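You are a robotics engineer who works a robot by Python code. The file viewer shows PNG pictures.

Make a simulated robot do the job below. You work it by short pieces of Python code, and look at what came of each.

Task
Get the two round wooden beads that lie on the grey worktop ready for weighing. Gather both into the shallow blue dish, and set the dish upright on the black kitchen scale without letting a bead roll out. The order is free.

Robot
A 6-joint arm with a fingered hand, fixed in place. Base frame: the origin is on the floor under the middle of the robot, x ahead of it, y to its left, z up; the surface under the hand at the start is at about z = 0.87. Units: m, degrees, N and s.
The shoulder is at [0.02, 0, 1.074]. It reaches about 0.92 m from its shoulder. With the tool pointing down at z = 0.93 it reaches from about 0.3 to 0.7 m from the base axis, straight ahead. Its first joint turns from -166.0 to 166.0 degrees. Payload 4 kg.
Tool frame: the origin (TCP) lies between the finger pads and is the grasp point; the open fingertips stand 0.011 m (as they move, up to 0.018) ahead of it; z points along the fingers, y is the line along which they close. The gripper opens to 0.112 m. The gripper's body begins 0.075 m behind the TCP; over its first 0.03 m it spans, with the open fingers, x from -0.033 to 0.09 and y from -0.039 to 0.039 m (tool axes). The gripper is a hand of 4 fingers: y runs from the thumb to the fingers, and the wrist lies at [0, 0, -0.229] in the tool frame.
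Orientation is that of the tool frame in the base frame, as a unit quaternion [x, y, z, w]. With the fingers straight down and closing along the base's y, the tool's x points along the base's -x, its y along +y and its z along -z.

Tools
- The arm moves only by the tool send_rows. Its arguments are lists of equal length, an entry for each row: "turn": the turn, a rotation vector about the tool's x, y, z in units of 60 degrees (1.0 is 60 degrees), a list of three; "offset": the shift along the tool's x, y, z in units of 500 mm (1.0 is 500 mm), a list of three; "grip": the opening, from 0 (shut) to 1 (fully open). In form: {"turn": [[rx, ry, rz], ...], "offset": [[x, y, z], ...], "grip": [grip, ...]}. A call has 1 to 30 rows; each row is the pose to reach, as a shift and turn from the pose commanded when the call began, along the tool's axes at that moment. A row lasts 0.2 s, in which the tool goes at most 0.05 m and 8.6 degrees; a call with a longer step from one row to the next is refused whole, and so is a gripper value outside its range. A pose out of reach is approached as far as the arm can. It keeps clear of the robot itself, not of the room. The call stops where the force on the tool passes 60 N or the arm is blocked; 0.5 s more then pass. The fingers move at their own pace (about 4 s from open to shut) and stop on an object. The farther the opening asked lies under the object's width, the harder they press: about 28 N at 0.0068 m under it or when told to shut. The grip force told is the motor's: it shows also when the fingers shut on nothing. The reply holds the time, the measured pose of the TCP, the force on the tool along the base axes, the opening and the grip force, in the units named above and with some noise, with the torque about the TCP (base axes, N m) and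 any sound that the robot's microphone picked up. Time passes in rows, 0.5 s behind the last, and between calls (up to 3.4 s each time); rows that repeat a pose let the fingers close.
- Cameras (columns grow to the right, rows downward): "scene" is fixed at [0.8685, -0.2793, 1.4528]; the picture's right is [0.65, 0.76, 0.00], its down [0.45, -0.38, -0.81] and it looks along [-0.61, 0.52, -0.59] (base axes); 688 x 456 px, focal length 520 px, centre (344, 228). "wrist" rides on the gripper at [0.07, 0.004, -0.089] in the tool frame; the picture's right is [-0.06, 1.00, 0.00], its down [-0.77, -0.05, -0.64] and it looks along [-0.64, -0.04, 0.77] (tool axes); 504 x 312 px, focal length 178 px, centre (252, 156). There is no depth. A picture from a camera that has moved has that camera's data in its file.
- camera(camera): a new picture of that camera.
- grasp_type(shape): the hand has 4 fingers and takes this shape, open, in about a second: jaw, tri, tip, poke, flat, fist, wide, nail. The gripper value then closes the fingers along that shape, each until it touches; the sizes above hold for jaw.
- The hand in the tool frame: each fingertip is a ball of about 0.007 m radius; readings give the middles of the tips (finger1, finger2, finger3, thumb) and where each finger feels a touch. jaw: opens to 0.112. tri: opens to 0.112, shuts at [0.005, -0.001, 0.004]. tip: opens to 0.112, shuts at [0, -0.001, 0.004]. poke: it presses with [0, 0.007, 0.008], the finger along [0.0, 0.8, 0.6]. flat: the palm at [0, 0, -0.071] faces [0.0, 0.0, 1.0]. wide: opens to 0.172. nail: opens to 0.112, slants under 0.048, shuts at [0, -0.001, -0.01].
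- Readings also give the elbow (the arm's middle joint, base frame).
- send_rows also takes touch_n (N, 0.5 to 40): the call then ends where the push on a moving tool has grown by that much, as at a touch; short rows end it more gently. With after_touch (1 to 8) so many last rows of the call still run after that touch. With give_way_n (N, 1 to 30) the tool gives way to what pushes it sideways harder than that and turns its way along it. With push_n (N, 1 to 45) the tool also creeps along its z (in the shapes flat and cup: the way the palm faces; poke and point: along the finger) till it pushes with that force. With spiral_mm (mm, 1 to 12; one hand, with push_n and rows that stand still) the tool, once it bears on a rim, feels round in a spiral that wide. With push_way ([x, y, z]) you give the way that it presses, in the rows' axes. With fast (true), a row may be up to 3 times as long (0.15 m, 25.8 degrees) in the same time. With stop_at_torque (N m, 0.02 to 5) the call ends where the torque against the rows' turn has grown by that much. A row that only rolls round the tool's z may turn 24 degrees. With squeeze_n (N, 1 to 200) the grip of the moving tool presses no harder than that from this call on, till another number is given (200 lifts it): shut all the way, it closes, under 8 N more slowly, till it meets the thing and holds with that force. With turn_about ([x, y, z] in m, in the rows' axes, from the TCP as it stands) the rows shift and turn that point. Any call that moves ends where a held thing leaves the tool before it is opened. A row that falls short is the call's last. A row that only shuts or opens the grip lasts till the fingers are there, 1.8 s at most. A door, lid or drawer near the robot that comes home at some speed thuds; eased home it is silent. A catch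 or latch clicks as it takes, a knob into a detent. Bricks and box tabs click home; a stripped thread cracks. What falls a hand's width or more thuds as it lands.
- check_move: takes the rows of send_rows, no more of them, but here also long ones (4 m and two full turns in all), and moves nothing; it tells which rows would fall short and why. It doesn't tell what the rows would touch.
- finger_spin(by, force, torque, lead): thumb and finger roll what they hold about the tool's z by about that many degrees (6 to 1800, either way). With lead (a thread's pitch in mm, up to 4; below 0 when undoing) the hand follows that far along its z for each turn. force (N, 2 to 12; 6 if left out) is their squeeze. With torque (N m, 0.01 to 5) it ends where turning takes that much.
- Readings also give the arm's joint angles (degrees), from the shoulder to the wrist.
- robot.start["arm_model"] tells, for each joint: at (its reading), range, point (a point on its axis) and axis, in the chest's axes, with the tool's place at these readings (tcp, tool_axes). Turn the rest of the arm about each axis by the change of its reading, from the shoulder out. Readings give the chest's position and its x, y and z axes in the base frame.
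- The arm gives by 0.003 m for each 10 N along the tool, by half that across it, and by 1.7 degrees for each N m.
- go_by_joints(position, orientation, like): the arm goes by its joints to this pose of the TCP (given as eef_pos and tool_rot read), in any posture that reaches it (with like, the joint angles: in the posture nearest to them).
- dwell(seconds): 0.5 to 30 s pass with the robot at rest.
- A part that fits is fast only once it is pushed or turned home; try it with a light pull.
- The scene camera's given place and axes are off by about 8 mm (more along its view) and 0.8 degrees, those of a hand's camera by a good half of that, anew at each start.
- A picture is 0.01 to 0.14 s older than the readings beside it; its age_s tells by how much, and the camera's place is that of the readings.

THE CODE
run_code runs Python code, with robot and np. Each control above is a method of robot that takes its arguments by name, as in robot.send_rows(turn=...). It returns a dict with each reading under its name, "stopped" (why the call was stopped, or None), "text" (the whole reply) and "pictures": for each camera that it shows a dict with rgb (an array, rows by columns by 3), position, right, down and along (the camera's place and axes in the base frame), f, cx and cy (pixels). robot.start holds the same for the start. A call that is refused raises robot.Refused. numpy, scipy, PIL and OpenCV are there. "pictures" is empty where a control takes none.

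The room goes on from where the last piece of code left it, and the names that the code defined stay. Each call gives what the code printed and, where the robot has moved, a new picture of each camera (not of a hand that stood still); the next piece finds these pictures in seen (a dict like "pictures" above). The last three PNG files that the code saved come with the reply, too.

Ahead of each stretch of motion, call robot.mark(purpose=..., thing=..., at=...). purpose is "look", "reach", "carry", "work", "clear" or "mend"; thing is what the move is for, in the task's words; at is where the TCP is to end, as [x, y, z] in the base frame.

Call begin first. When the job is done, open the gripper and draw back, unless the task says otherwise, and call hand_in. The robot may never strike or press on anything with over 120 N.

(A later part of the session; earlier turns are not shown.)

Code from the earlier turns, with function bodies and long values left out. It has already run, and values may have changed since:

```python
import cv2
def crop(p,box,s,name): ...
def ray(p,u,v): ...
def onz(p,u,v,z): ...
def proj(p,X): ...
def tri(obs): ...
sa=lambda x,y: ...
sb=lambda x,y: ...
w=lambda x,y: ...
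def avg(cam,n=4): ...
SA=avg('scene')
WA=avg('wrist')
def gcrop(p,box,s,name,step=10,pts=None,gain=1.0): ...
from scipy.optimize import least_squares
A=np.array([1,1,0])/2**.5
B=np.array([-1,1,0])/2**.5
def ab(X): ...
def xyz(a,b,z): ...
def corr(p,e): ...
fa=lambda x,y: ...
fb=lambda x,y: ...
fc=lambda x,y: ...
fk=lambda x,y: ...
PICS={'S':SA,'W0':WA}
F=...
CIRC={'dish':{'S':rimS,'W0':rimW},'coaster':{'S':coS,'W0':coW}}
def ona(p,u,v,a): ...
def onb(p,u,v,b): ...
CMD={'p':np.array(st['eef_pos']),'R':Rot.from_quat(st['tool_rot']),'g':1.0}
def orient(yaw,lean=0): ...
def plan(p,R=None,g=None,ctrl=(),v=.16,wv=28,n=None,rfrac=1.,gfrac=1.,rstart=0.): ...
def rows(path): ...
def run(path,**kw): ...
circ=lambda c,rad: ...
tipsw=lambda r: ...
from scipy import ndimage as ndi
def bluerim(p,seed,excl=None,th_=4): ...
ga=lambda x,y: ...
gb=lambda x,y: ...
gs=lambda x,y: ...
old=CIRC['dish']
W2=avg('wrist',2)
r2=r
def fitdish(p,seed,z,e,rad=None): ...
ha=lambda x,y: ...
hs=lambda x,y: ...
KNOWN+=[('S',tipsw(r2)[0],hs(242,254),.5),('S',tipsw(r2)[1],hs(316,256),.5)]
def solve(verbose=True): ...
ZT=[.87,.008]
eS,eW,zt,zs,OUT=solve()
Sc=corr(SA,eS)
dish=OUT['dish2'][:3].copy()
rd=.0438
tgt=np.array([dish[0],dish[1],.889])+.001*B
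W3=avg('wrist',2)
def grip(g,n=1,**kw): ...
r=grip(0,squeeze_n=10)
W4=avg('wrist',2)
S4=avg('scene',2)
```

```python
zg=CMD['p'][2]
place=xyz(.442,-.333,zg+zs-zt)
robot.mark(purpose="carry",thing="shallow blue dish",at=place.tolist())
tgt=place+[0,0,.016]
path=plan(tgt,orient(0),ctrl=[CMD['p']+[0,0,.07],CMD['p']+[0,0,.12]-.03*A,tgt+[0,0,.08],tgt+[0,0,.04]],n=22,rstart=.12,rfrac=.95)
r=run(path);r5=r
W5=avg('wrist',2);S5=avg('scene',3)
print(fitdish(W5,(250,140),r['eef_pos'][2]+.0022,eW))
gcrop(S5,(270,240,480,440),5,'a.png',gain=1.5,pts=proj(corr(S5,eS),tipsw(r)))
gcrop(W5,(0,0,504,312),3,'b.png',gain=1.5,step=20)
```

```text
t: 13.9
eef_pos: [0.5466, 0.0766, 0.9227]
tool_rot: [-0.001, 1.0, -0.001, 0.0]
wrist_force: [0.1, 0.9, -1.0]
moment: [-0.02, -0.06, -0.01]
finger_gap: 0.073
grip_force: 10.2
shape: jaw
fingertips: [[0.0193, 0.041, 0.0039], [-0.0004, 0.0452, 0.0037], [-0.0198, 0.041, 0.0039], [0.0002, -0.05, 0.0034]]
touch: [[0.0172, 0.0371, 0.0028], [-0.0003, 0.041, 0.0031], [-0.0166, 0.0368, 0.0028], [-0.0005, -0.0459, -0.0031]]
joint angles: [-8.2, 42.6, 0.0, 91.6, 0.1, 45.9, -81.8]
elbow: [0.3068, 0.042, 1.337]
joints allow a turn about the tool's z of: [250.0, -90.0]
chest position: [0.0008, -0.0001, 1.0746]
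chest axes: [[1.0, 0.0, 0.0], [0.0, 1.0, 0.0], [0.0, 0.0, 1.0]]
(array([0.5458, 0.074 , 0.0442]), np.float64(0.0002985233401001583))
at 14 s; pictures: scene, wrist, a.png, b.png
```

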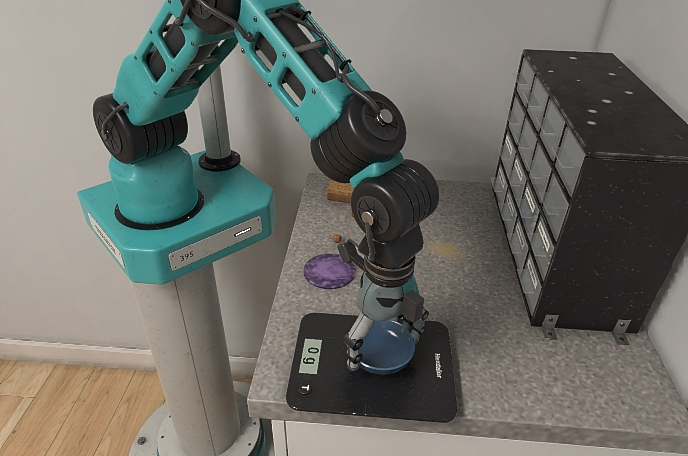

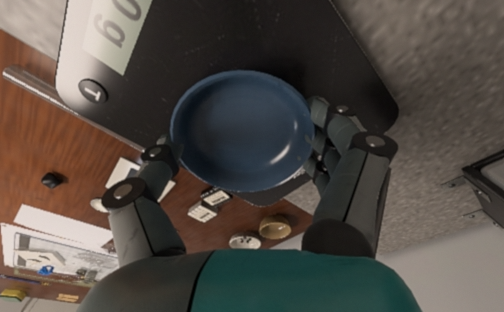

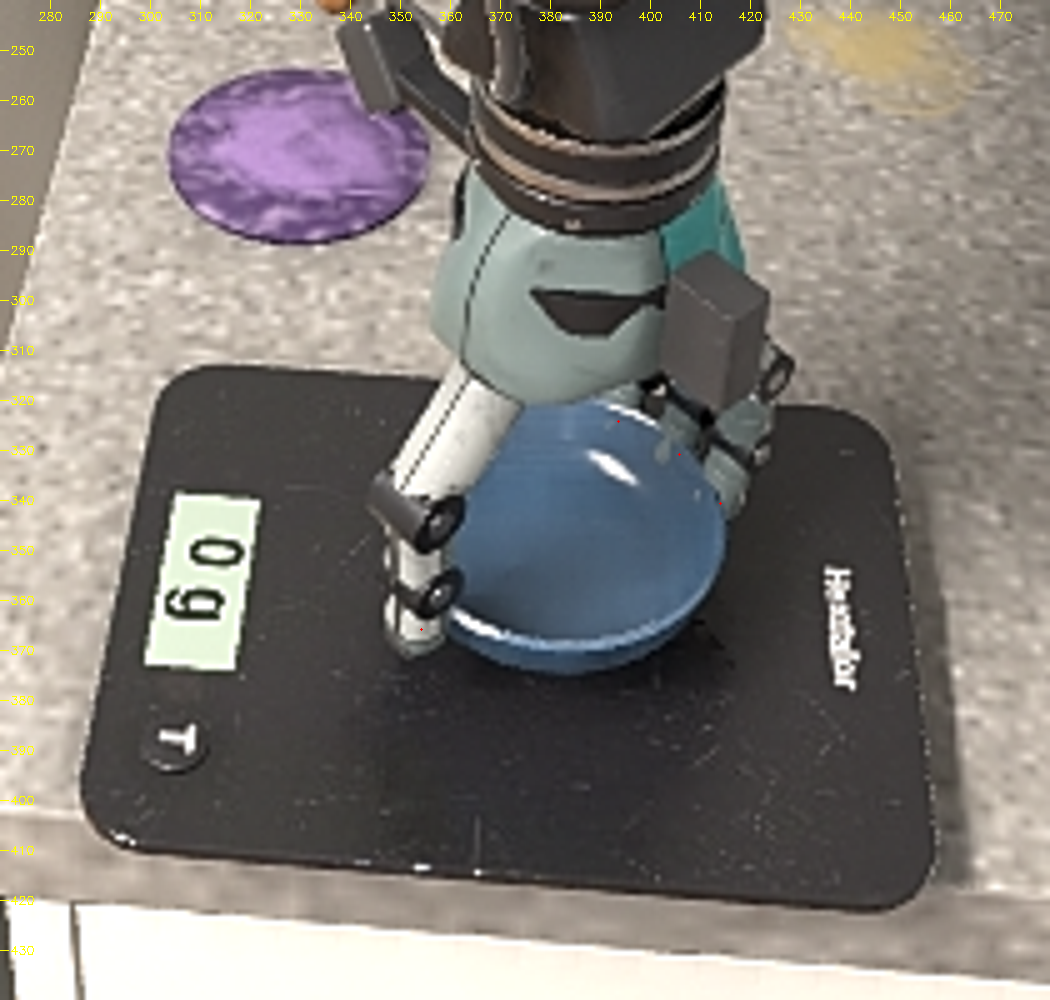

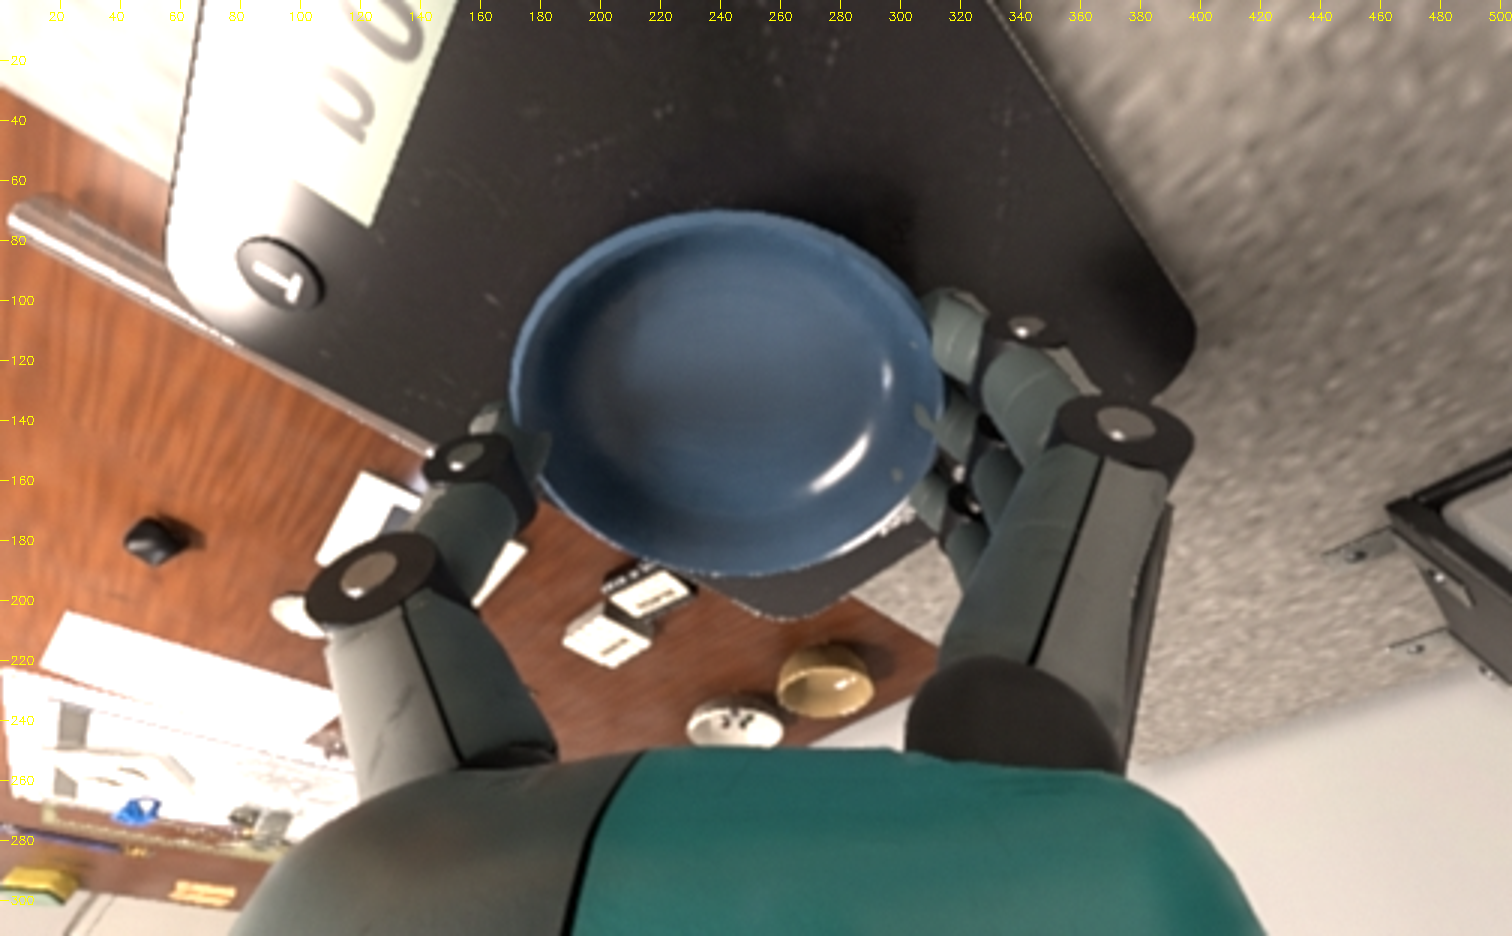

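```python
p0=CMD['p'].copy()
dz=[.004,.008,.011,.013,.0145,.016,.0175,.019,.0205,.022]
r=run([(p0-[0,0,d],CMD['R'],0) for d in dz],touch_n=2);r6=r
print(r['stopped'])
```

```text
t: 16.0
eef_pos: [0.5481, 0.0776, 0.9077]
tool_rot: [-0.001, 1.0, -0.001, 0.0]
wrist_force: [0.0, -0.4, 0.2]
moment: [0.0, -0.01, 0.03]
finger_gap: 0.0729
grip_force: 9.8
shape: jaw
fingertips: [[0.0193, 0.041, 0.0039], [-0.0004, 0.0452, 0.0037], [-0.0198, 0.041, 0.0039], [0.0002, -0.05, 0.0034]]
touch: [[0.0168, 0.0375, 0.0033], [-0.0002, 0.0407, 0.0031], [-0.0173, 0.0372, 0.0038], [-0.0004, -0.0454, -0.0027]]
joint angles: [-8.4, 44.1, 0.0, 91.9, 0.1, 43.9, -81.7]
elbow: [0.3138, 0.0468, 1.3283]
joints allow a turn about the tool's z of: [250.0, -90.0]
chest position: [0.0008, -0.0001, 1.0746]
chest axes: [[1.0, 0.0, 0.0], [0.0, 1.0, 0.0], [0.0, 0.0, 1.0]]
stopped in row 8: the force on the tool changed by as much as was asked; the commanded pose now lies on the row's line, as far along as the tool got
stopped in row 8: the force on the tool changed by as much as was asked; the commanded pose now lies on the row's line, as far along as the tool got
at 16 s; pictures: scene, wrist
```

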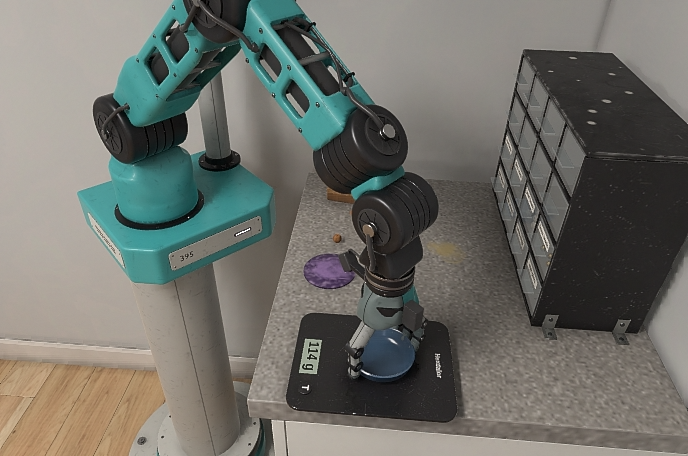

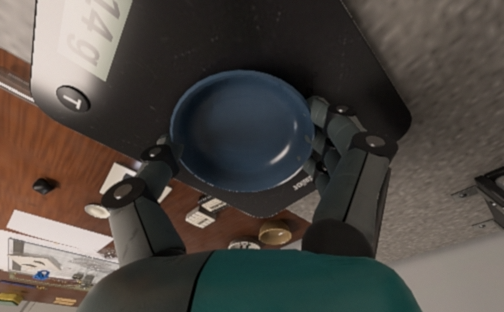

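```python
CMD['p']=np.array([p0[0],p0[1],r6['eef_pos'][2]]);CMD['R']=orient(0)
robot.mark(purpose="clear",thing="shallow blue dish",at=CMD['p'].tolist())
r=grip(1.0)
W6=avg('wrist',2);print(fitdish(W6,(250,140),zs+.022,eW))
b1=OUT['bead1'].copy();Rb=orient(-45)
if r['finger_gap']>.105 and not r.get('touch'):
    robot.mark(purpose="reach",thing="first wooden bead",at=[float(b1[0]),float(b1[1]),.883])
    tgt=np.array([b1[0],b1[1],.94])
    path=plan(tgt,Rb,ctrl=[CMD['p']+[0,0,.07],CMD['p']+[0,0,.11],tgt+[0,0,.06]],n=15,rstart=.22)
    r=run(path)
    r=robot.grasp_type(shape='tip');print(r['text']);r7=r
    W7=avg('wrist',3);S7=avg('scene',3)
    gcrop(W7,(150,0,350,150),6,'a.png',gain=1.2,pts=proj(corr(W7,eW),[b1]))
    gcrop(S7,(280,130,440,300),6,'b.png',gain=1.2,pts=proj(corr(S7,eS),np.r_[[b1],tipsw(r)]))
```

```text
t: 17.7
eef_pos: [0.5481, 0.0776, 0.9076]
tool_rot: [-0.001, 1.0, -0.001, 0.0]
wrist_force: [-1.0, 0.5, 0.4]
mean force: [-0.13, -0.04, 0.0]
moment: [-0.03, 0.01, 0.02]
finger_gap: 0.1101
grip_force: 0.0
shape: jaw
fingertips: [[0.0193, 0.0631, 0.0039], [-0.0003, 0.0626, 0.0038], [-0.0185, 0.0632, 0.0048], [0.0004, -0.0644, 0.0028]]
joint angles: [-8.4, 44.1, 0.0, 91.9, 0.1, 43.9, -81.7]
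elbow: [0.3138, 0.0468, 1.3283]
joints allow a turn about the tool's z of: [250.0, -90.0]
chest position: [0.0008, -0.0001, 1.0746]
chest axes: [[1.0, 0.0, 0.0], [0.0, 1.0, 0.0], [0.0, 0.0, 1.0]]
(array([0.5466, 0.0748, 0.0437]), np.float64(0.00021545483985977235))
t: 21.1
eef_pos: [0.2833, 0.2152, 0.9397]
tool_rot: [0.384, 0.923, 0.0, 0.001]
wrist_force: [-0.2, 0.4, -0.3]
moment: [0.0, 0.03, -0.03]
finger_gap: 0.1102
grip_force: 0.0
shape: jaw
fingertips: [[0.0193, 0.0631, 0.0039], [0.0004, 0.0625, 0.0037], [-0.0185, 0.0632, 0.0048], [0.0004, -0.0644, 0.0028]]
joint angles: [-39.5, 21.1, 0.0, 132.9, 0.1, 26.0, -5.5]
elbow: [0.1545, 0.1131, 1.4204]
joints allow a turn about the tool's z of: [170.0, -160.0]
chest position: [0.0008, -0.0001, 1.0746]
chest axes: [[1.0, 0.0, 0.0], [0.0, 1.0, 0.0], [0.0, 0.0, 1.0]]
t: 22.0
eef_pos: [0.2835, 0.2152, 0.9399]
tool_rot: [0.383, 0.924, 0.001, 0.001]
wrist_force: [0.3, 1.0, -0.6]
moment: [-0.02, 0.0, 0.05]
finger_gap: 0.1102
grip_force: 0.1
shape: tip
fingertips: [[0.0192, 0.084, -0.0087], [0.0004, 0.0625, 0.0037], [-0.0185, 0.0851, -0.0089], [0.0004, -0.0644, 0.0028]]
joint angles: [-39.4, 21.0, 0.0, 132.8, 0.1, 26.0, -5.6]
elbow: [0.1545, 0.1131, 1.4204]
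chest position: [0.0008, -0.0001, 1.0746]
chest axes: [[1.0, 0.0, 0.0], [0.0, 1.0, 0.0], [0.0, 0.0, 1.0]]
at 22 s; pictures: scene, wrist, a.png, b.png
```

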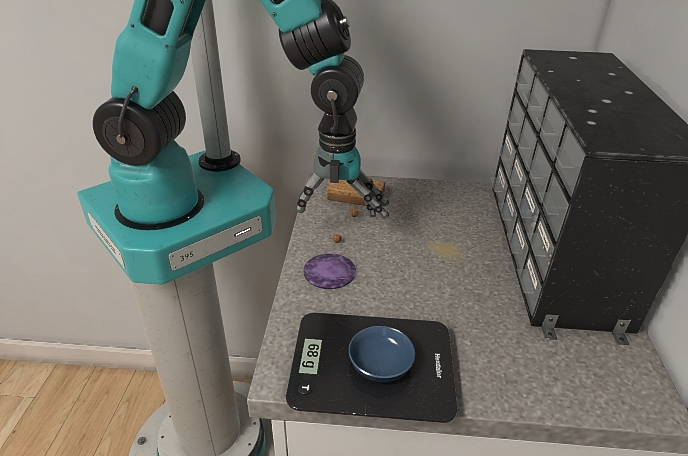

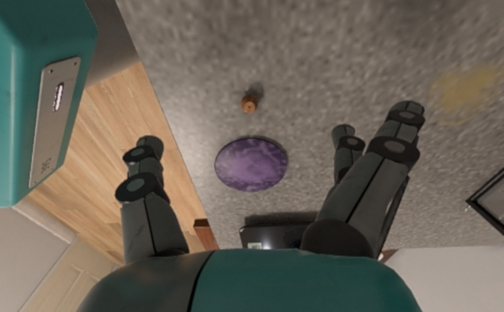

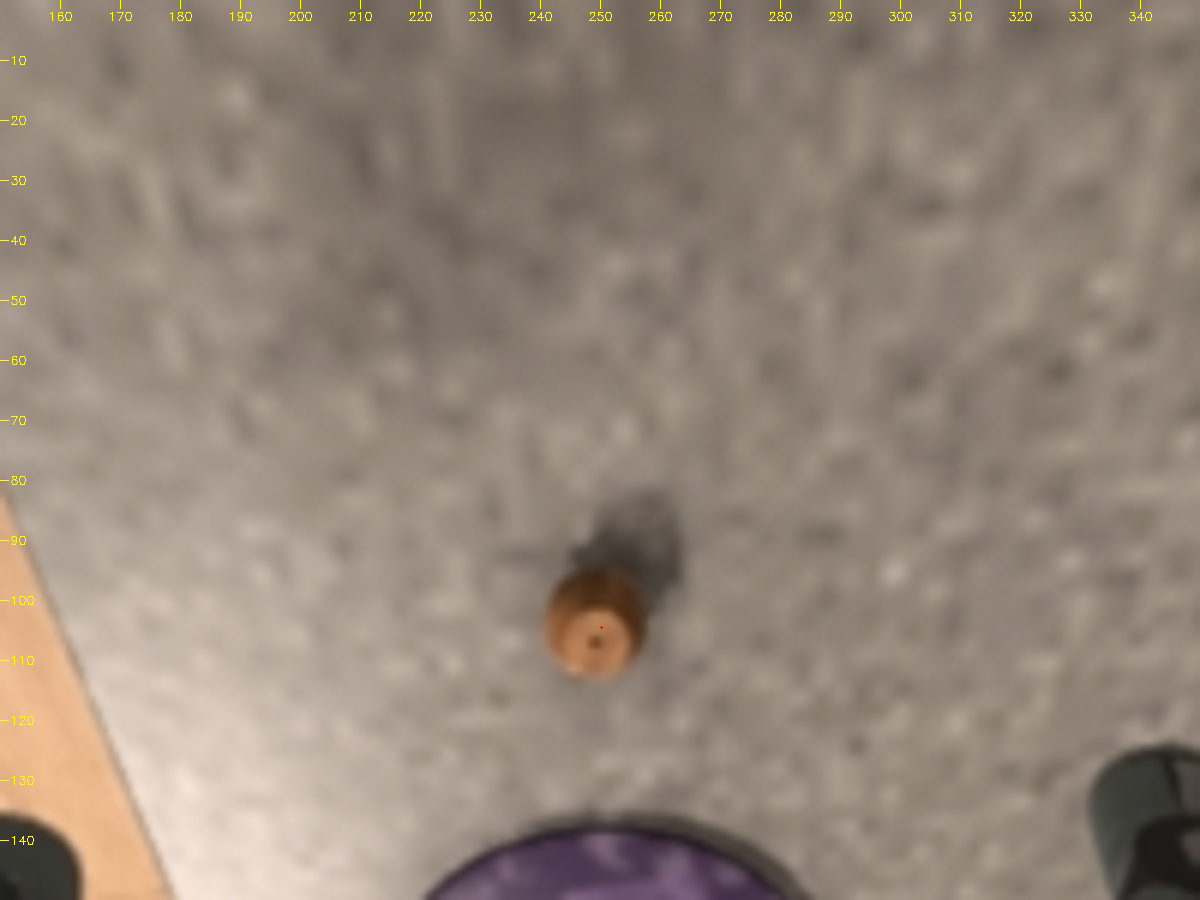

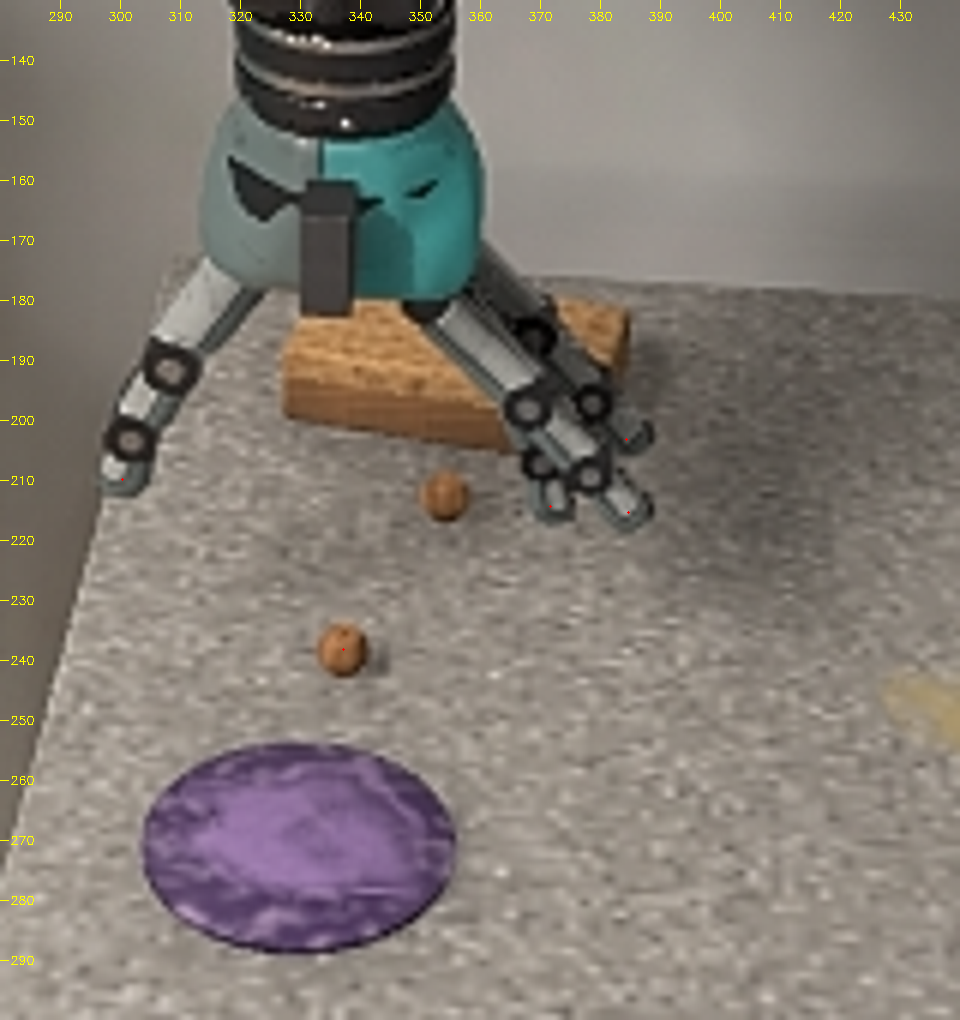

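```python
PICS['W7']=W7
ia=lambda x,y:(150+x/6,y/6);ib=lambda x,y:(280+x/6,130+y/6)
def beadpx(p,guess,rad=16):
    a=np.asarray(p['rgb'],float);u,v=int(guess[0]),int(guess[1])
    x0,y0=max(0,u-rad),max(0,v-rad);s=a[y0:v+rad,x0:u+rad]
    s=cv2.resize(s,None,fx=4,fy=4,interpolation=cv2.INTER_CUBIC)
    m=(s[...,0]-s[...,2])/(s[...,0]+s[...,2]+5)>.27
    l,n=ndi.label(m);k=1+np.argmax(ndi.sum(m,l,range(1,n+1)));m=ndi.binary_fill_holes(l==k)
    ys,xs=np.nonzero(m);return (x0+(xs.mean()+.5)/4,y0+(ys.mean()+.5)/4),((np.ptp(xs)+1)/4,(np.ptp(ys)+1)/4)
print(beadpx(W7,(249,104)),beadpx(S7,(337,238),9),beadpx(WA,(192,37),9))
F['bead1']=(('t',.007),{'S':beadpx(S7,(337,238),9)[0],'W0':beadpx(WA,(192,37),9)[0],'W7':beadpx(W7,(249,104))[0]})
KNOWN+=[('S',tipsw(r7)[3],ib(123,476),.7),('S',tipsw(r7)[1],ib(553,503),.7),('S',tipsw(r7)[2],ib(631,511),.7)]
eS,eW,zt,zs,OUT=solve()
b1=OUT['bead1'].copy()
tgt=np.array([b1[0],b1[1],.895])+.001*A
robot.mark(purpose="reach",thing="first wooden bead",at=[float(tgt[0]),float(tgt[1]),.883])
r=run(plan(tgt,g=.3,ctrl=[tgt+[0,0,.03]],n=13,gfrac=.9));r8=r
W8=avg('wrist',3);S8=avg('scene',3)
uv=beadpx(W8,proj(corr(W8,eW),b1),22);print(uv,onz(corr(W8,eW),*uv[0],zt+.007))
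gcrop(W8,(180,70,320,190),8,'a.png',gain=1.2,pts=proj(corr(W8,eW),np.r_[[b1],tipsw(r)]))
gcrop(S8,(290,160,400,270),8,'b.png',gain=1.2,pts=proj(corr(S8,eS),np.r_[[b1],tipsw(r)]))
```

```text
((np.float64(249.37842465753425), np.float64(103.65917668437238)), (np.float64(16.25), np.float64(17.5))) ((np.float64(337.2606189320388), np.float64(238.5209344660194)), (np.float64(8.0), np.float64(8.5))) ((np.float64(192.4486449332286), np.float64(36.656225451688925)), (np.float64(10.0), np.float64(10.5)))
cost 34.09636556857545 252 eS [ 0.0014 -0.0121 -0.0001] [-0.1405  0.5214 -0.665 ] eW [0.0032 0.0042 0.0011] [ 0.3236 -0.143   0.4865] zt,zs [0.8697 0.8876] [0.001  0.0012] h,r [0.0221 0.0439]
bead1 [0.284  0.2169 0.8767] [ 0.3542 -0.0475  0.8767] [0.0007 0.0007 0.001 ]
d1 [0.4464 0.0204 0.8876] [ 0.33   -0.3012  0.8876] [0.0016 0.0014 0.0013]
d2 [0.464  0.0381 0.8874] [ 0.355  -0.3011  0.8874] [0.0016 0.0014 0.0013]
d3 [ 0.5071 -0.0055  0.8879] [ 0.3546 -0.3625  0.8879] [0.0018 0.0015 0.0014]
d4 [ 0.4891 -0.0229  0.8877] [ 0.3296 -0.362   0.8877] [0.0018 0.0016 0.0013]
dish [0.3139 0.4994 0.892  0.044 ] [0.5751 0.1312 0.892 ] [0.0006 0.0007 0.0008 0.0003]
coaster [0.3402 0.1538 0.8726 0.0444] [ 0.3493 -0.1318  0.8726] [0.001  0.0009 0.001  0.0004]
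dish0 [0.3692 0.4821 0.8917 0.0439] [0.602  0.0798 0.8917] [0.0008 0.0009 0.0008 0.0003]
dish2 [0.3053 0.5017 0.8917 0.0437] [0.5707 0.1388 0.8917] [0.0006 0.0007 0.0007 0.0003]
t: 25.5
eef_pos: [0.2856, 0.2174, 0.8947]
tool_rot: [0.383, 0.924, 0.001, 0.001]
wrist_force: [0.8, -0.3, -0.4]
moment: [0.01, 0.03, 0.02]
finger_gap: 0.0348
grip_force: 0.0
shape: tip
fingertips: [[0.0181, 0.0838, -0.0086], [0.0007, 0.0233, 0.0034], [-0.0194, 0.082, -0.0068], [-0.001, -0.0259, 0.0032]]
joint angles: [-39.7, 28.0, 0.0, 134.3, 0.1, 17.7, -5.3]
elbow: [0.1867, 0.138, 1.3997]
joints allow a turn about the tool's z of: [170.0, -160.0]
chest position: [0.0008, -0.0001, 1.0746]
chest axes: [[1.0, 0.0, 0.0], [0.0, 1.0, 0.0], [0.0, 0.0, 1.0]]
((np.float64(246.30521316033364), np.float64(130.50762279888787)), (np.float64(20.5), np.float64(21.25))) [0.2833 0.2187 0.8767]
at 26 s; pictures: scene, wrist, a.png, b.png
```

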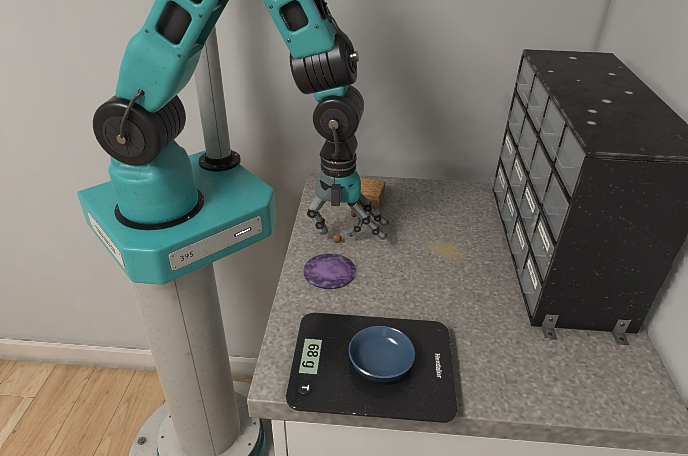

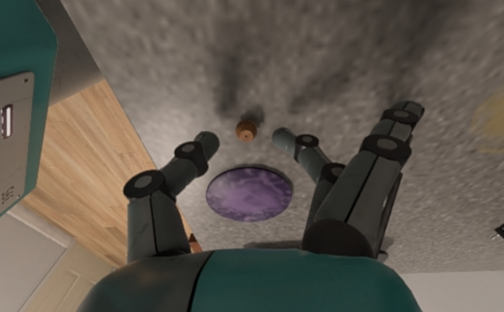

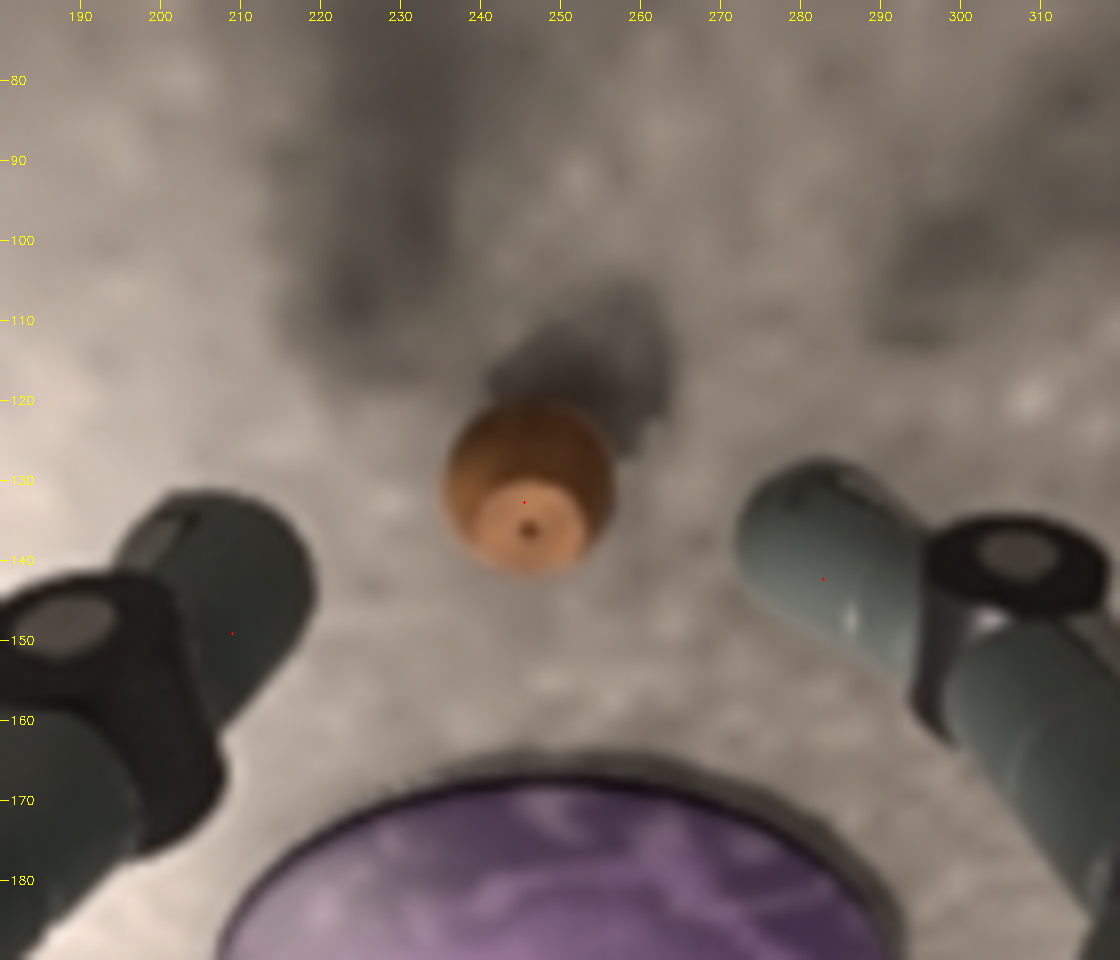

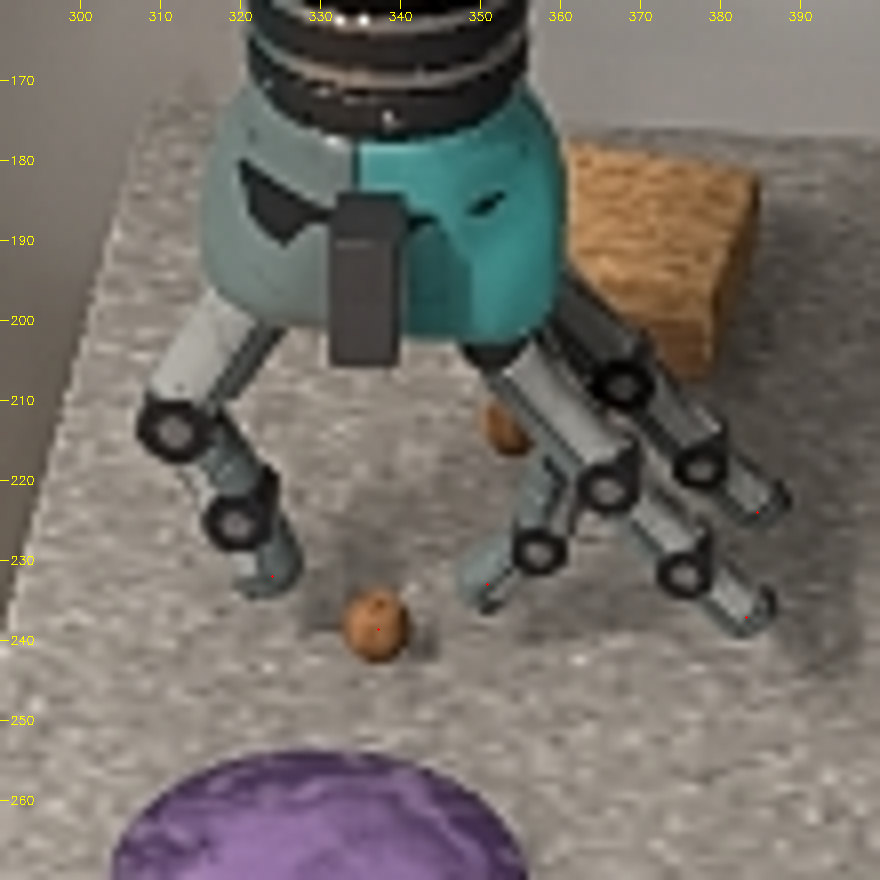

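```python
Wc=corr(W8,eW);Sc=corr(S8,eS)
tT=tri([(Wc,206.5,144),(Sc,323.3,230.8)]);tF=tri([(Wc,282.7,138),(Sc,350.9,232.9)]);tB=tri([(Wc,246.2,130.7),(Sc,337.2,238.3)])
for t in(tT,tF,tB):print(ab(t[0]),t[1])
print([ab(t) for t in tipsw(r8)],ab(r8['eef_pos']),ab(CMD['p']))
print('bead - tips',ab(tB[0]-(tT[0]+tF[0])/2))
print('top',ab(tri([(Wc,180+529/8,70+530/8),(Sc,290+377/8,160+603/8)])[0]), 'dia',21.5*((tB[0]-Wc['position'])@Wc['along'])/178.1)
```

```text
[ 0.3285 -0.0453  0.8909] [0.0004, 0.0004]
[ 0.3789 -0.0451  0.8899] [0.0001, 0.0001]
[ 0.3544 -0.0461  0.8763] [0.0005, 0.0005]
[array([ 0.4395, -0.0302,  0.9035]), array([ 0.379 , -0.0475,  0.8914]), array([ 0.4376, -0.0677,  0.9017]), array([ 0.3298, -0.0492,  0.8914])] [ 0.3557 -0.0482  0.8947] [ 0.3552 -0.0475  0.895 ]
bead - tips [ 0.0006 -0.0009 -0.0141]
top [ 0.3543 -0.0463  0.8832] dia 0.015451014621619106
at 26 s; pictures: none, as the robot has not moved
```

```python
tgt=CMD['p']+.0003*A-.0002*B;tgt[2]=.8824
r=run(plan(tgt,n=4),touch_n=2.5)
r=grip(0,squeeze_n=5);r9=r
W9=avg('wrist',2);S9=avg('scene',2)
gcrop(W9,(180,70,320,190),8,'a.png',gain=1.2)
gcrop(S9,(290,160,400,270),8,'b.png',gain=1.2)
```

```text
t: 26.6
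eef_pos: [0.2837, 0.2186, 0.8831]
tool_rot: [0.383, 0.924, 0.0, 0.0]
wrist_force: [-0.4, -0.6, -0.4]
moment: [0.0, -0.01, 0.0]
finger_gap: 0.0348
grip_force: 0.1
shape: tip
fingertips: [[0.0188, 0.0861, -0.0096], [-0.0004, 0.024, 0.0039], [-0.0194, 0.082, -0.0068], [-0.0004, -0.0247, 0.0024]]
joint angles: [-39.7, 30.0, 0.0, 134.6, 0.1, 15.3, -5.3]
elbow: [0.1983, 0.1455, 1.3938]
joints allow a turn about the tool's z of: [170.0, -160.0]
chest position: [0.0008, -0.0001, 1.0746]
chest axes: [[1.0, 0.0, 0.0], [0.0, 1.0, 0.0], [0.0, 0.0, 1.0]]
t: 28.5
eef_pos: [0.2837, 0.2187, 0.8833]
tool_rot: [0.383, 0.924, 0.001, 0.001]
wrist_force: [0.1, 0.6, -0.6]
mean force: [0.1, 0.03, 0.01]
moment: [0.0, 0.02, -0.03]
finger_gap: 0.0121
grip_force: 4.9
shape: tip
fingertips: [[0.0189, 0.0789, -0.005], [0.0003, 0.0127, 0.0041], [-0.0188, 0.0776, -0.0023], [0.0001, -0.0134, 0.0033]]
touch: [-, [0.0002, 0.0078, 0.0037], -, [-0.0012, -0.0081, 0.0034]]
joint angles: [-39.7, 30.0, 0.0, 134.6, 0.1, 15.3, -5.3]
elbow: [0.1942, 0.1455, 1.3935]
joints allow a turn about the tool's z of: [170.0, -160.0]
chest position: [0.0008, -0.0001, 1.0746]
chest axes: [[1.0, 0.0, 0.0], [0.0, 1.0, 0.0], [0.0, 0.0, 1.0]]
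at 29 s; pictures: scene, wrist, a.png, b.png
```

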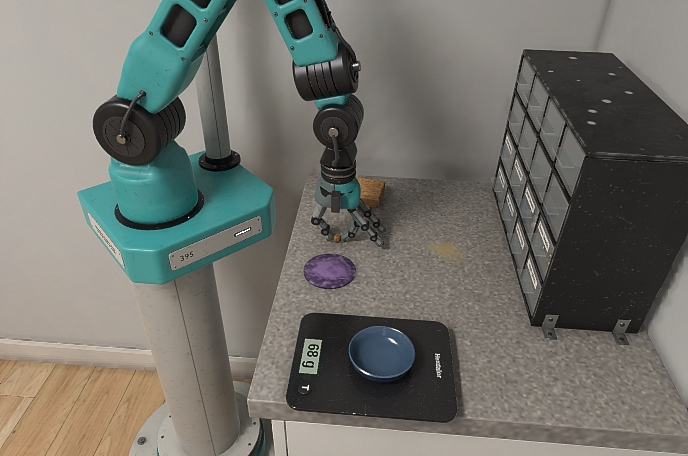

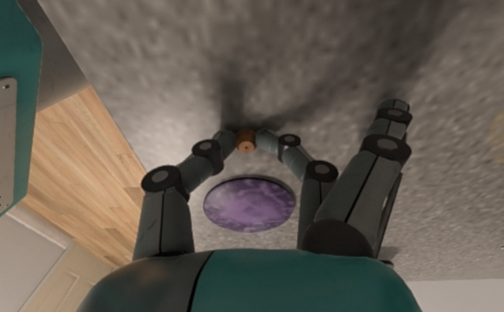

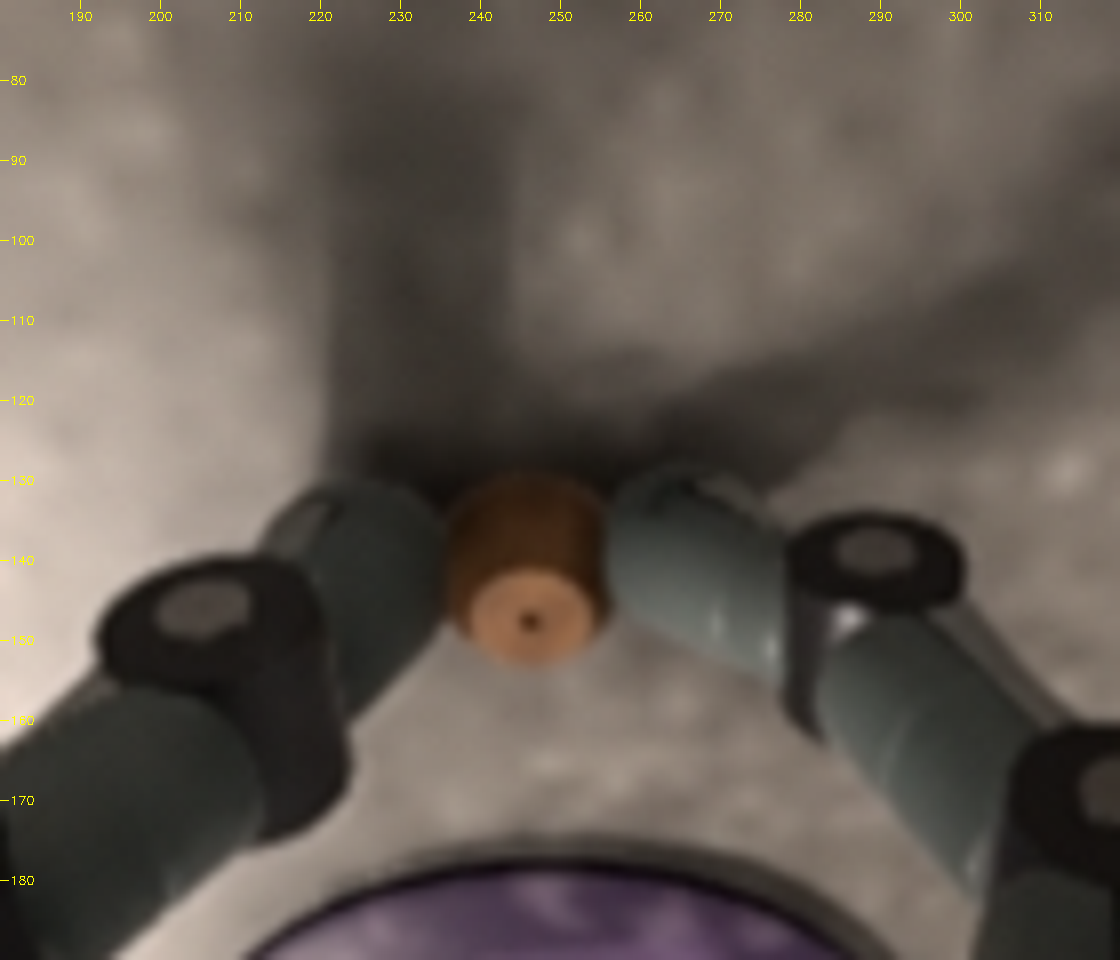

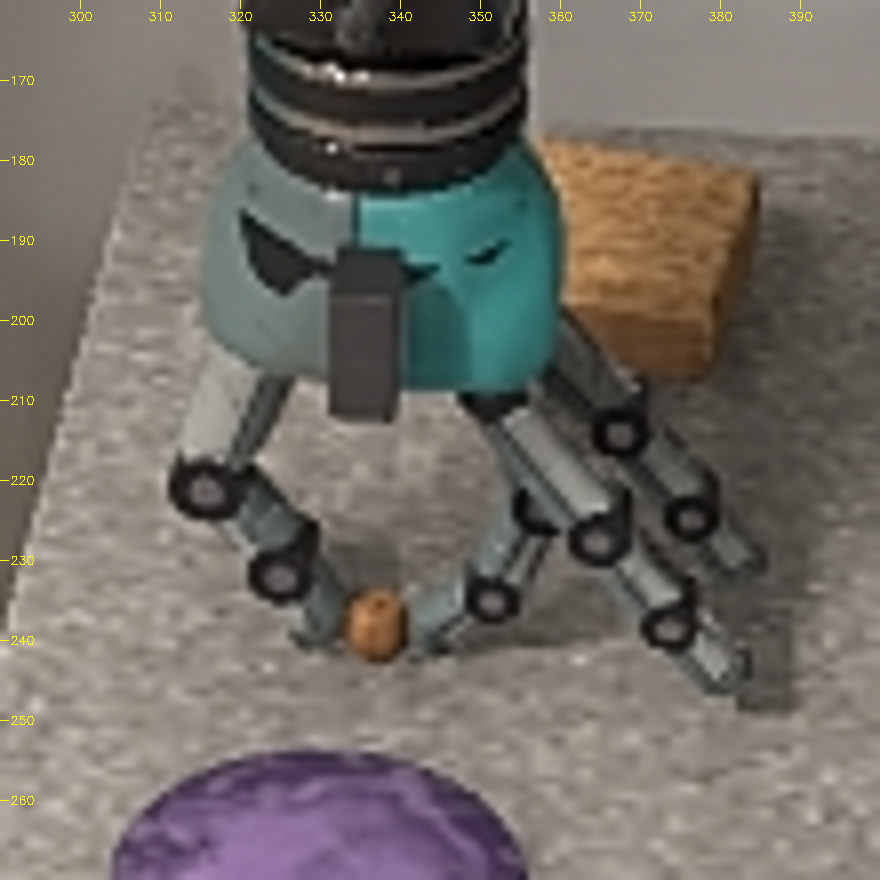

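```python
dS=np.array([*fitdish(W6,(250,140),zs+.022,eW)[0][:2],zs+.022]);print(dS,ab(dS))
tgt=np.array([dS[0],dS[1],.918])-.011*B
robot.mark(purpose="carry",thing="first wooden bead",at=[float(tgt[0]),float(tgt[1]),.905])
path=plan(tgt,ctrl=[CMD['p']+[0,0,.06],CMD['p']+[0,0,.11],tgt+[0,0,.08],tgt+[0,0,.045]],n=18)
print([(round(float(np.linalg.norm((p-dS)[:2])),3),round(float(p[2]),3)) for p,_,_ in path])
r=run(path);r10=r
W10=avg('wrist',2);S10=avg('scene',2)
gcrop(W10,(140,50,360,210),6,'a.png',gain=1.3,pts=proj(corr(W10,eW),circ(dS,rd)))
gcrop(S10,(290,270,470,420),6,'b.png',gain=1.3)
```

```text
[0.547  0.0749 0.9096] [ 0.4397 -0.3338  0.9096]
[(0.298, 0.885), (0.298, 0.894), (0.296, 0.908), (0.289, 0.926), (0.272, 0.943), (0.248, 0.956), (0.218, 0.965), (0.186, 0.972), (0.153, 0.975), (0.119, 0.977), (0.087, 0.976), (0.056, 0.973), (0.029, 0.966), (0.008, 0.957), (0.007, 0.943), (0.011, 0.93), (0.011, 0.921), (0.011, 0.918)]
t: 32.4
eef_pos: [0.5548, 0.0667, 0.9175]
tool_rot: [0.383, 0.924, 0.001, 0.001]
wrist_force: [0.5, 0.7, -0.6]
moment: [-0.03, -0.03, -0.04]
finger_gap: 0.0115
grip_force: 4.9
shape: tip
fingertips: [[0.0186, 0.0762, -0.002], [0.0003, 0.0127, 0.0041], [-0.0195, 0.0775, -0.003], [0.0001, -0.0134, 0.0033]]
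touch: [-, [0.0002, 0.0081, 0.004], -, [-0.0014, -0.008, 0.0028]]
joint angles: [-7.1, 43.8, 0.0, 89.9, 0.0, 46.2, -37.9]
elbow: [0.3155, 0.0346, 1.3294]
joints allow a turn about the tool's z of: [210.0, -130.0]
chest position: [0.0008, -0.0001, 1.0746]
chest axes: [[1.0, 0.0, 0.0], [0.0, 1.0, 0.0], [0.0, 0.0, 1.0]]
at 32 s; pictures: scene, wrist, a.png, b.png
```

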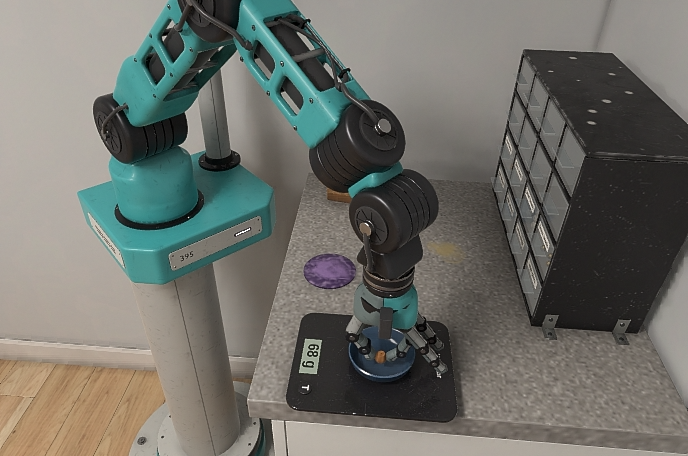

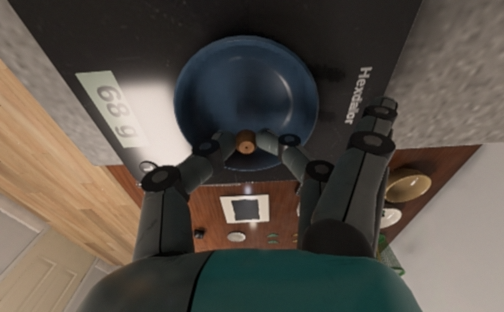

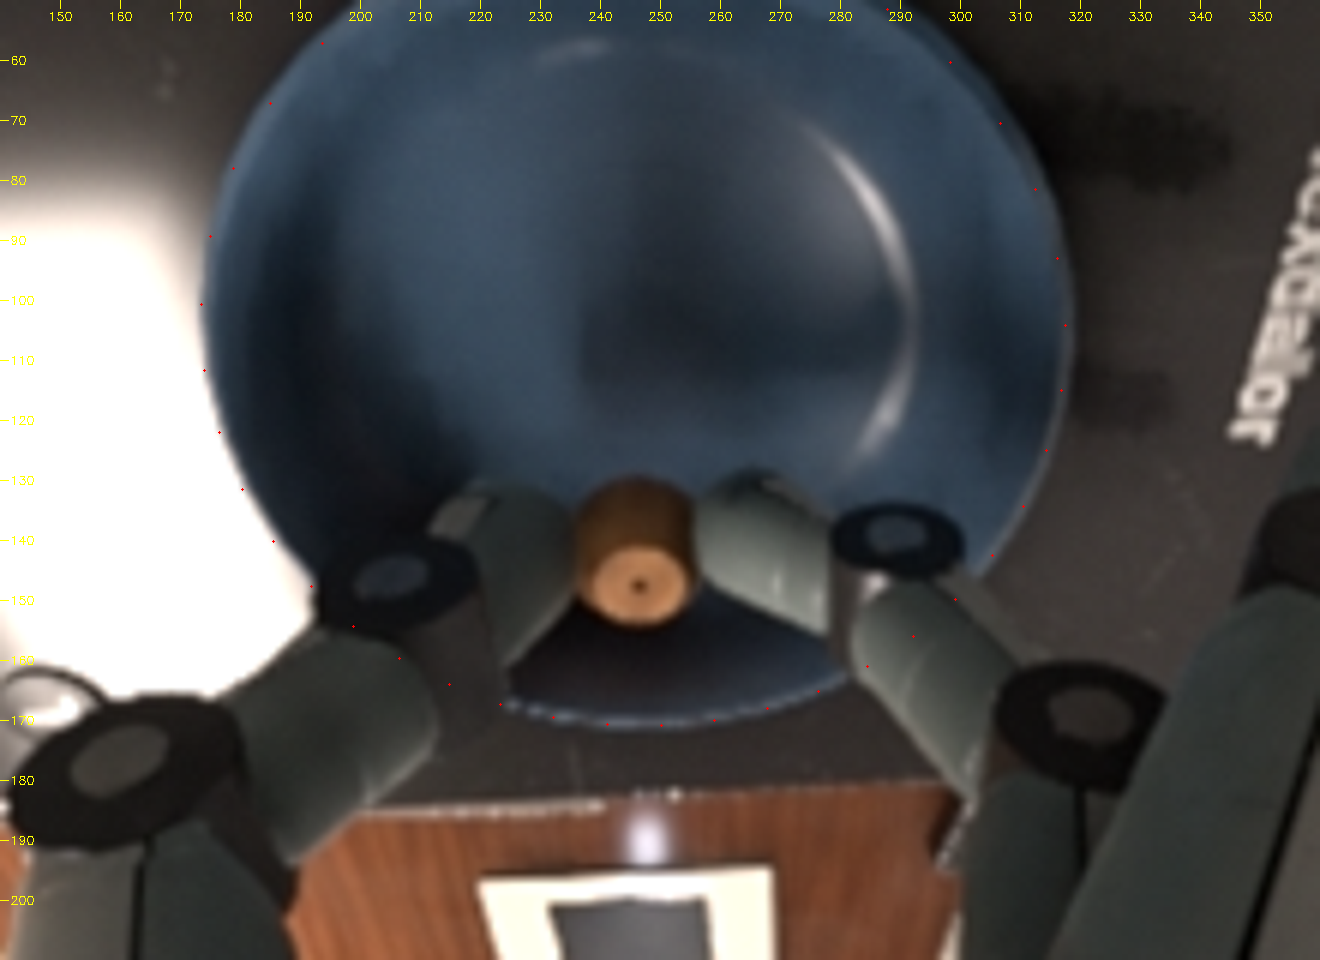

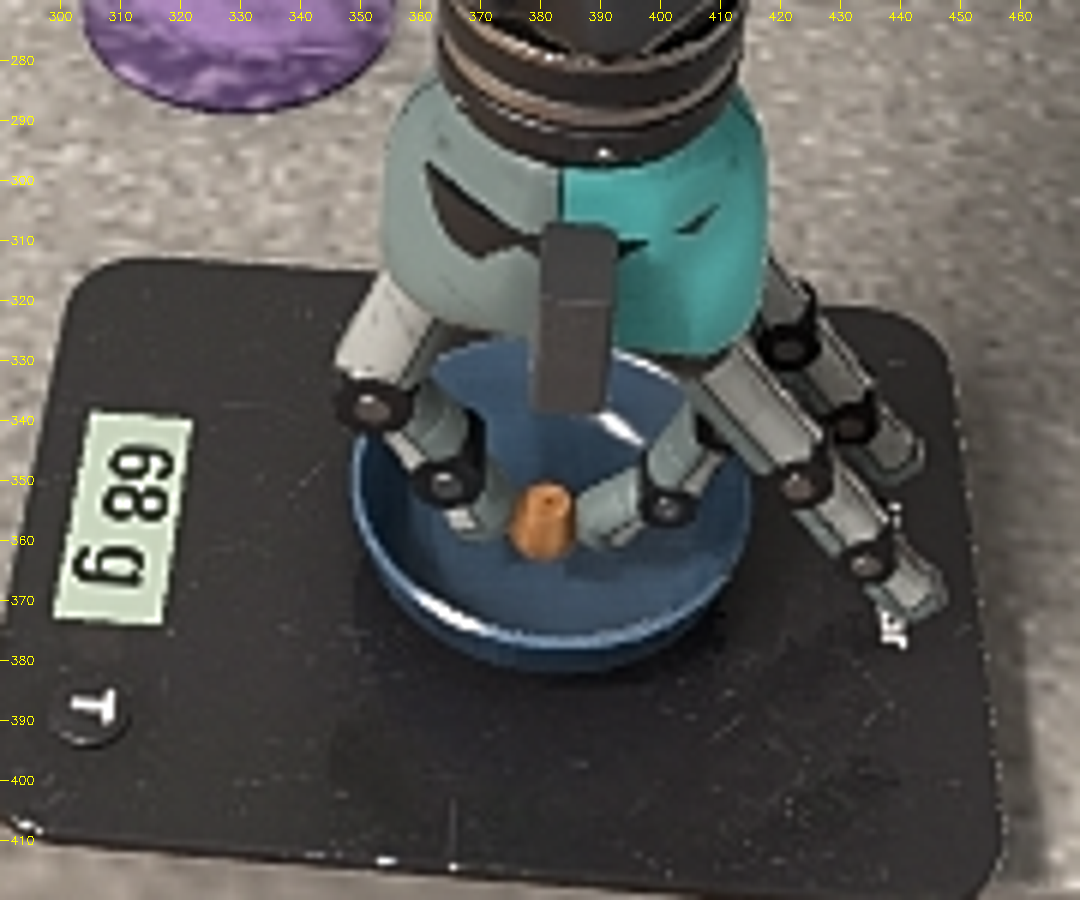

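```python
p0=CMD['p'].copy()
dz=[.004,.007,.009,.0105,.012,.013,.014,.015,.016]
r=run([(p0-[0,0,d],CMD['R'],0) for d in dz],touch_n=1.5);r11=r
if r['stopped']:CMD['p']=np.array([p0[0],p0[1],r['eef_pos'][2]]);CMD['R']=Rb
```

```text
t: 34.5
eef_pos: [0.5543, 0.0669, 0.9049]
tool_rot: [0.383, 0.924, 0.001, 0.001]
wrist_force: [-0.4, -0.5, 0.8]
moment: [0.01, 0.0, 0.0]
finger_gap: 0.0115
grip_force: 5.2
shape: tip
fingertips: [[0.0186, 0.0762, -0.002], [0.0003, 0.0127, 0.0041], [-0.0195, 0.0775, -0.003], [0.0001, -0.0134, 0.0033]]
touch: [-, [0.0006, 0.0077, 0.004], -, [-0.0012, -0.0082, 0.0025]]
joint angles: [-7.1, 45.0, 0.0, 90.7, 0.0, 44.2, -37.8]
elbow: [0.3176, 0.0347, 1.3213]
joints allow a turn about the tool's z of: [210.0, -130.0]
chest position: [0.0008, -0.0001, 1.0746]
chest axes: [[1.0, 0.0, 0.0], [0.0, 1.0, 0.0], [0.0, 0.0, 1.0]]
stopped in row 8: the force on the tool changed by as much as was asked; the commanded pose now lies on the row's line, as far along as the tool got
at 35 s; pictures: scene, wrist
```

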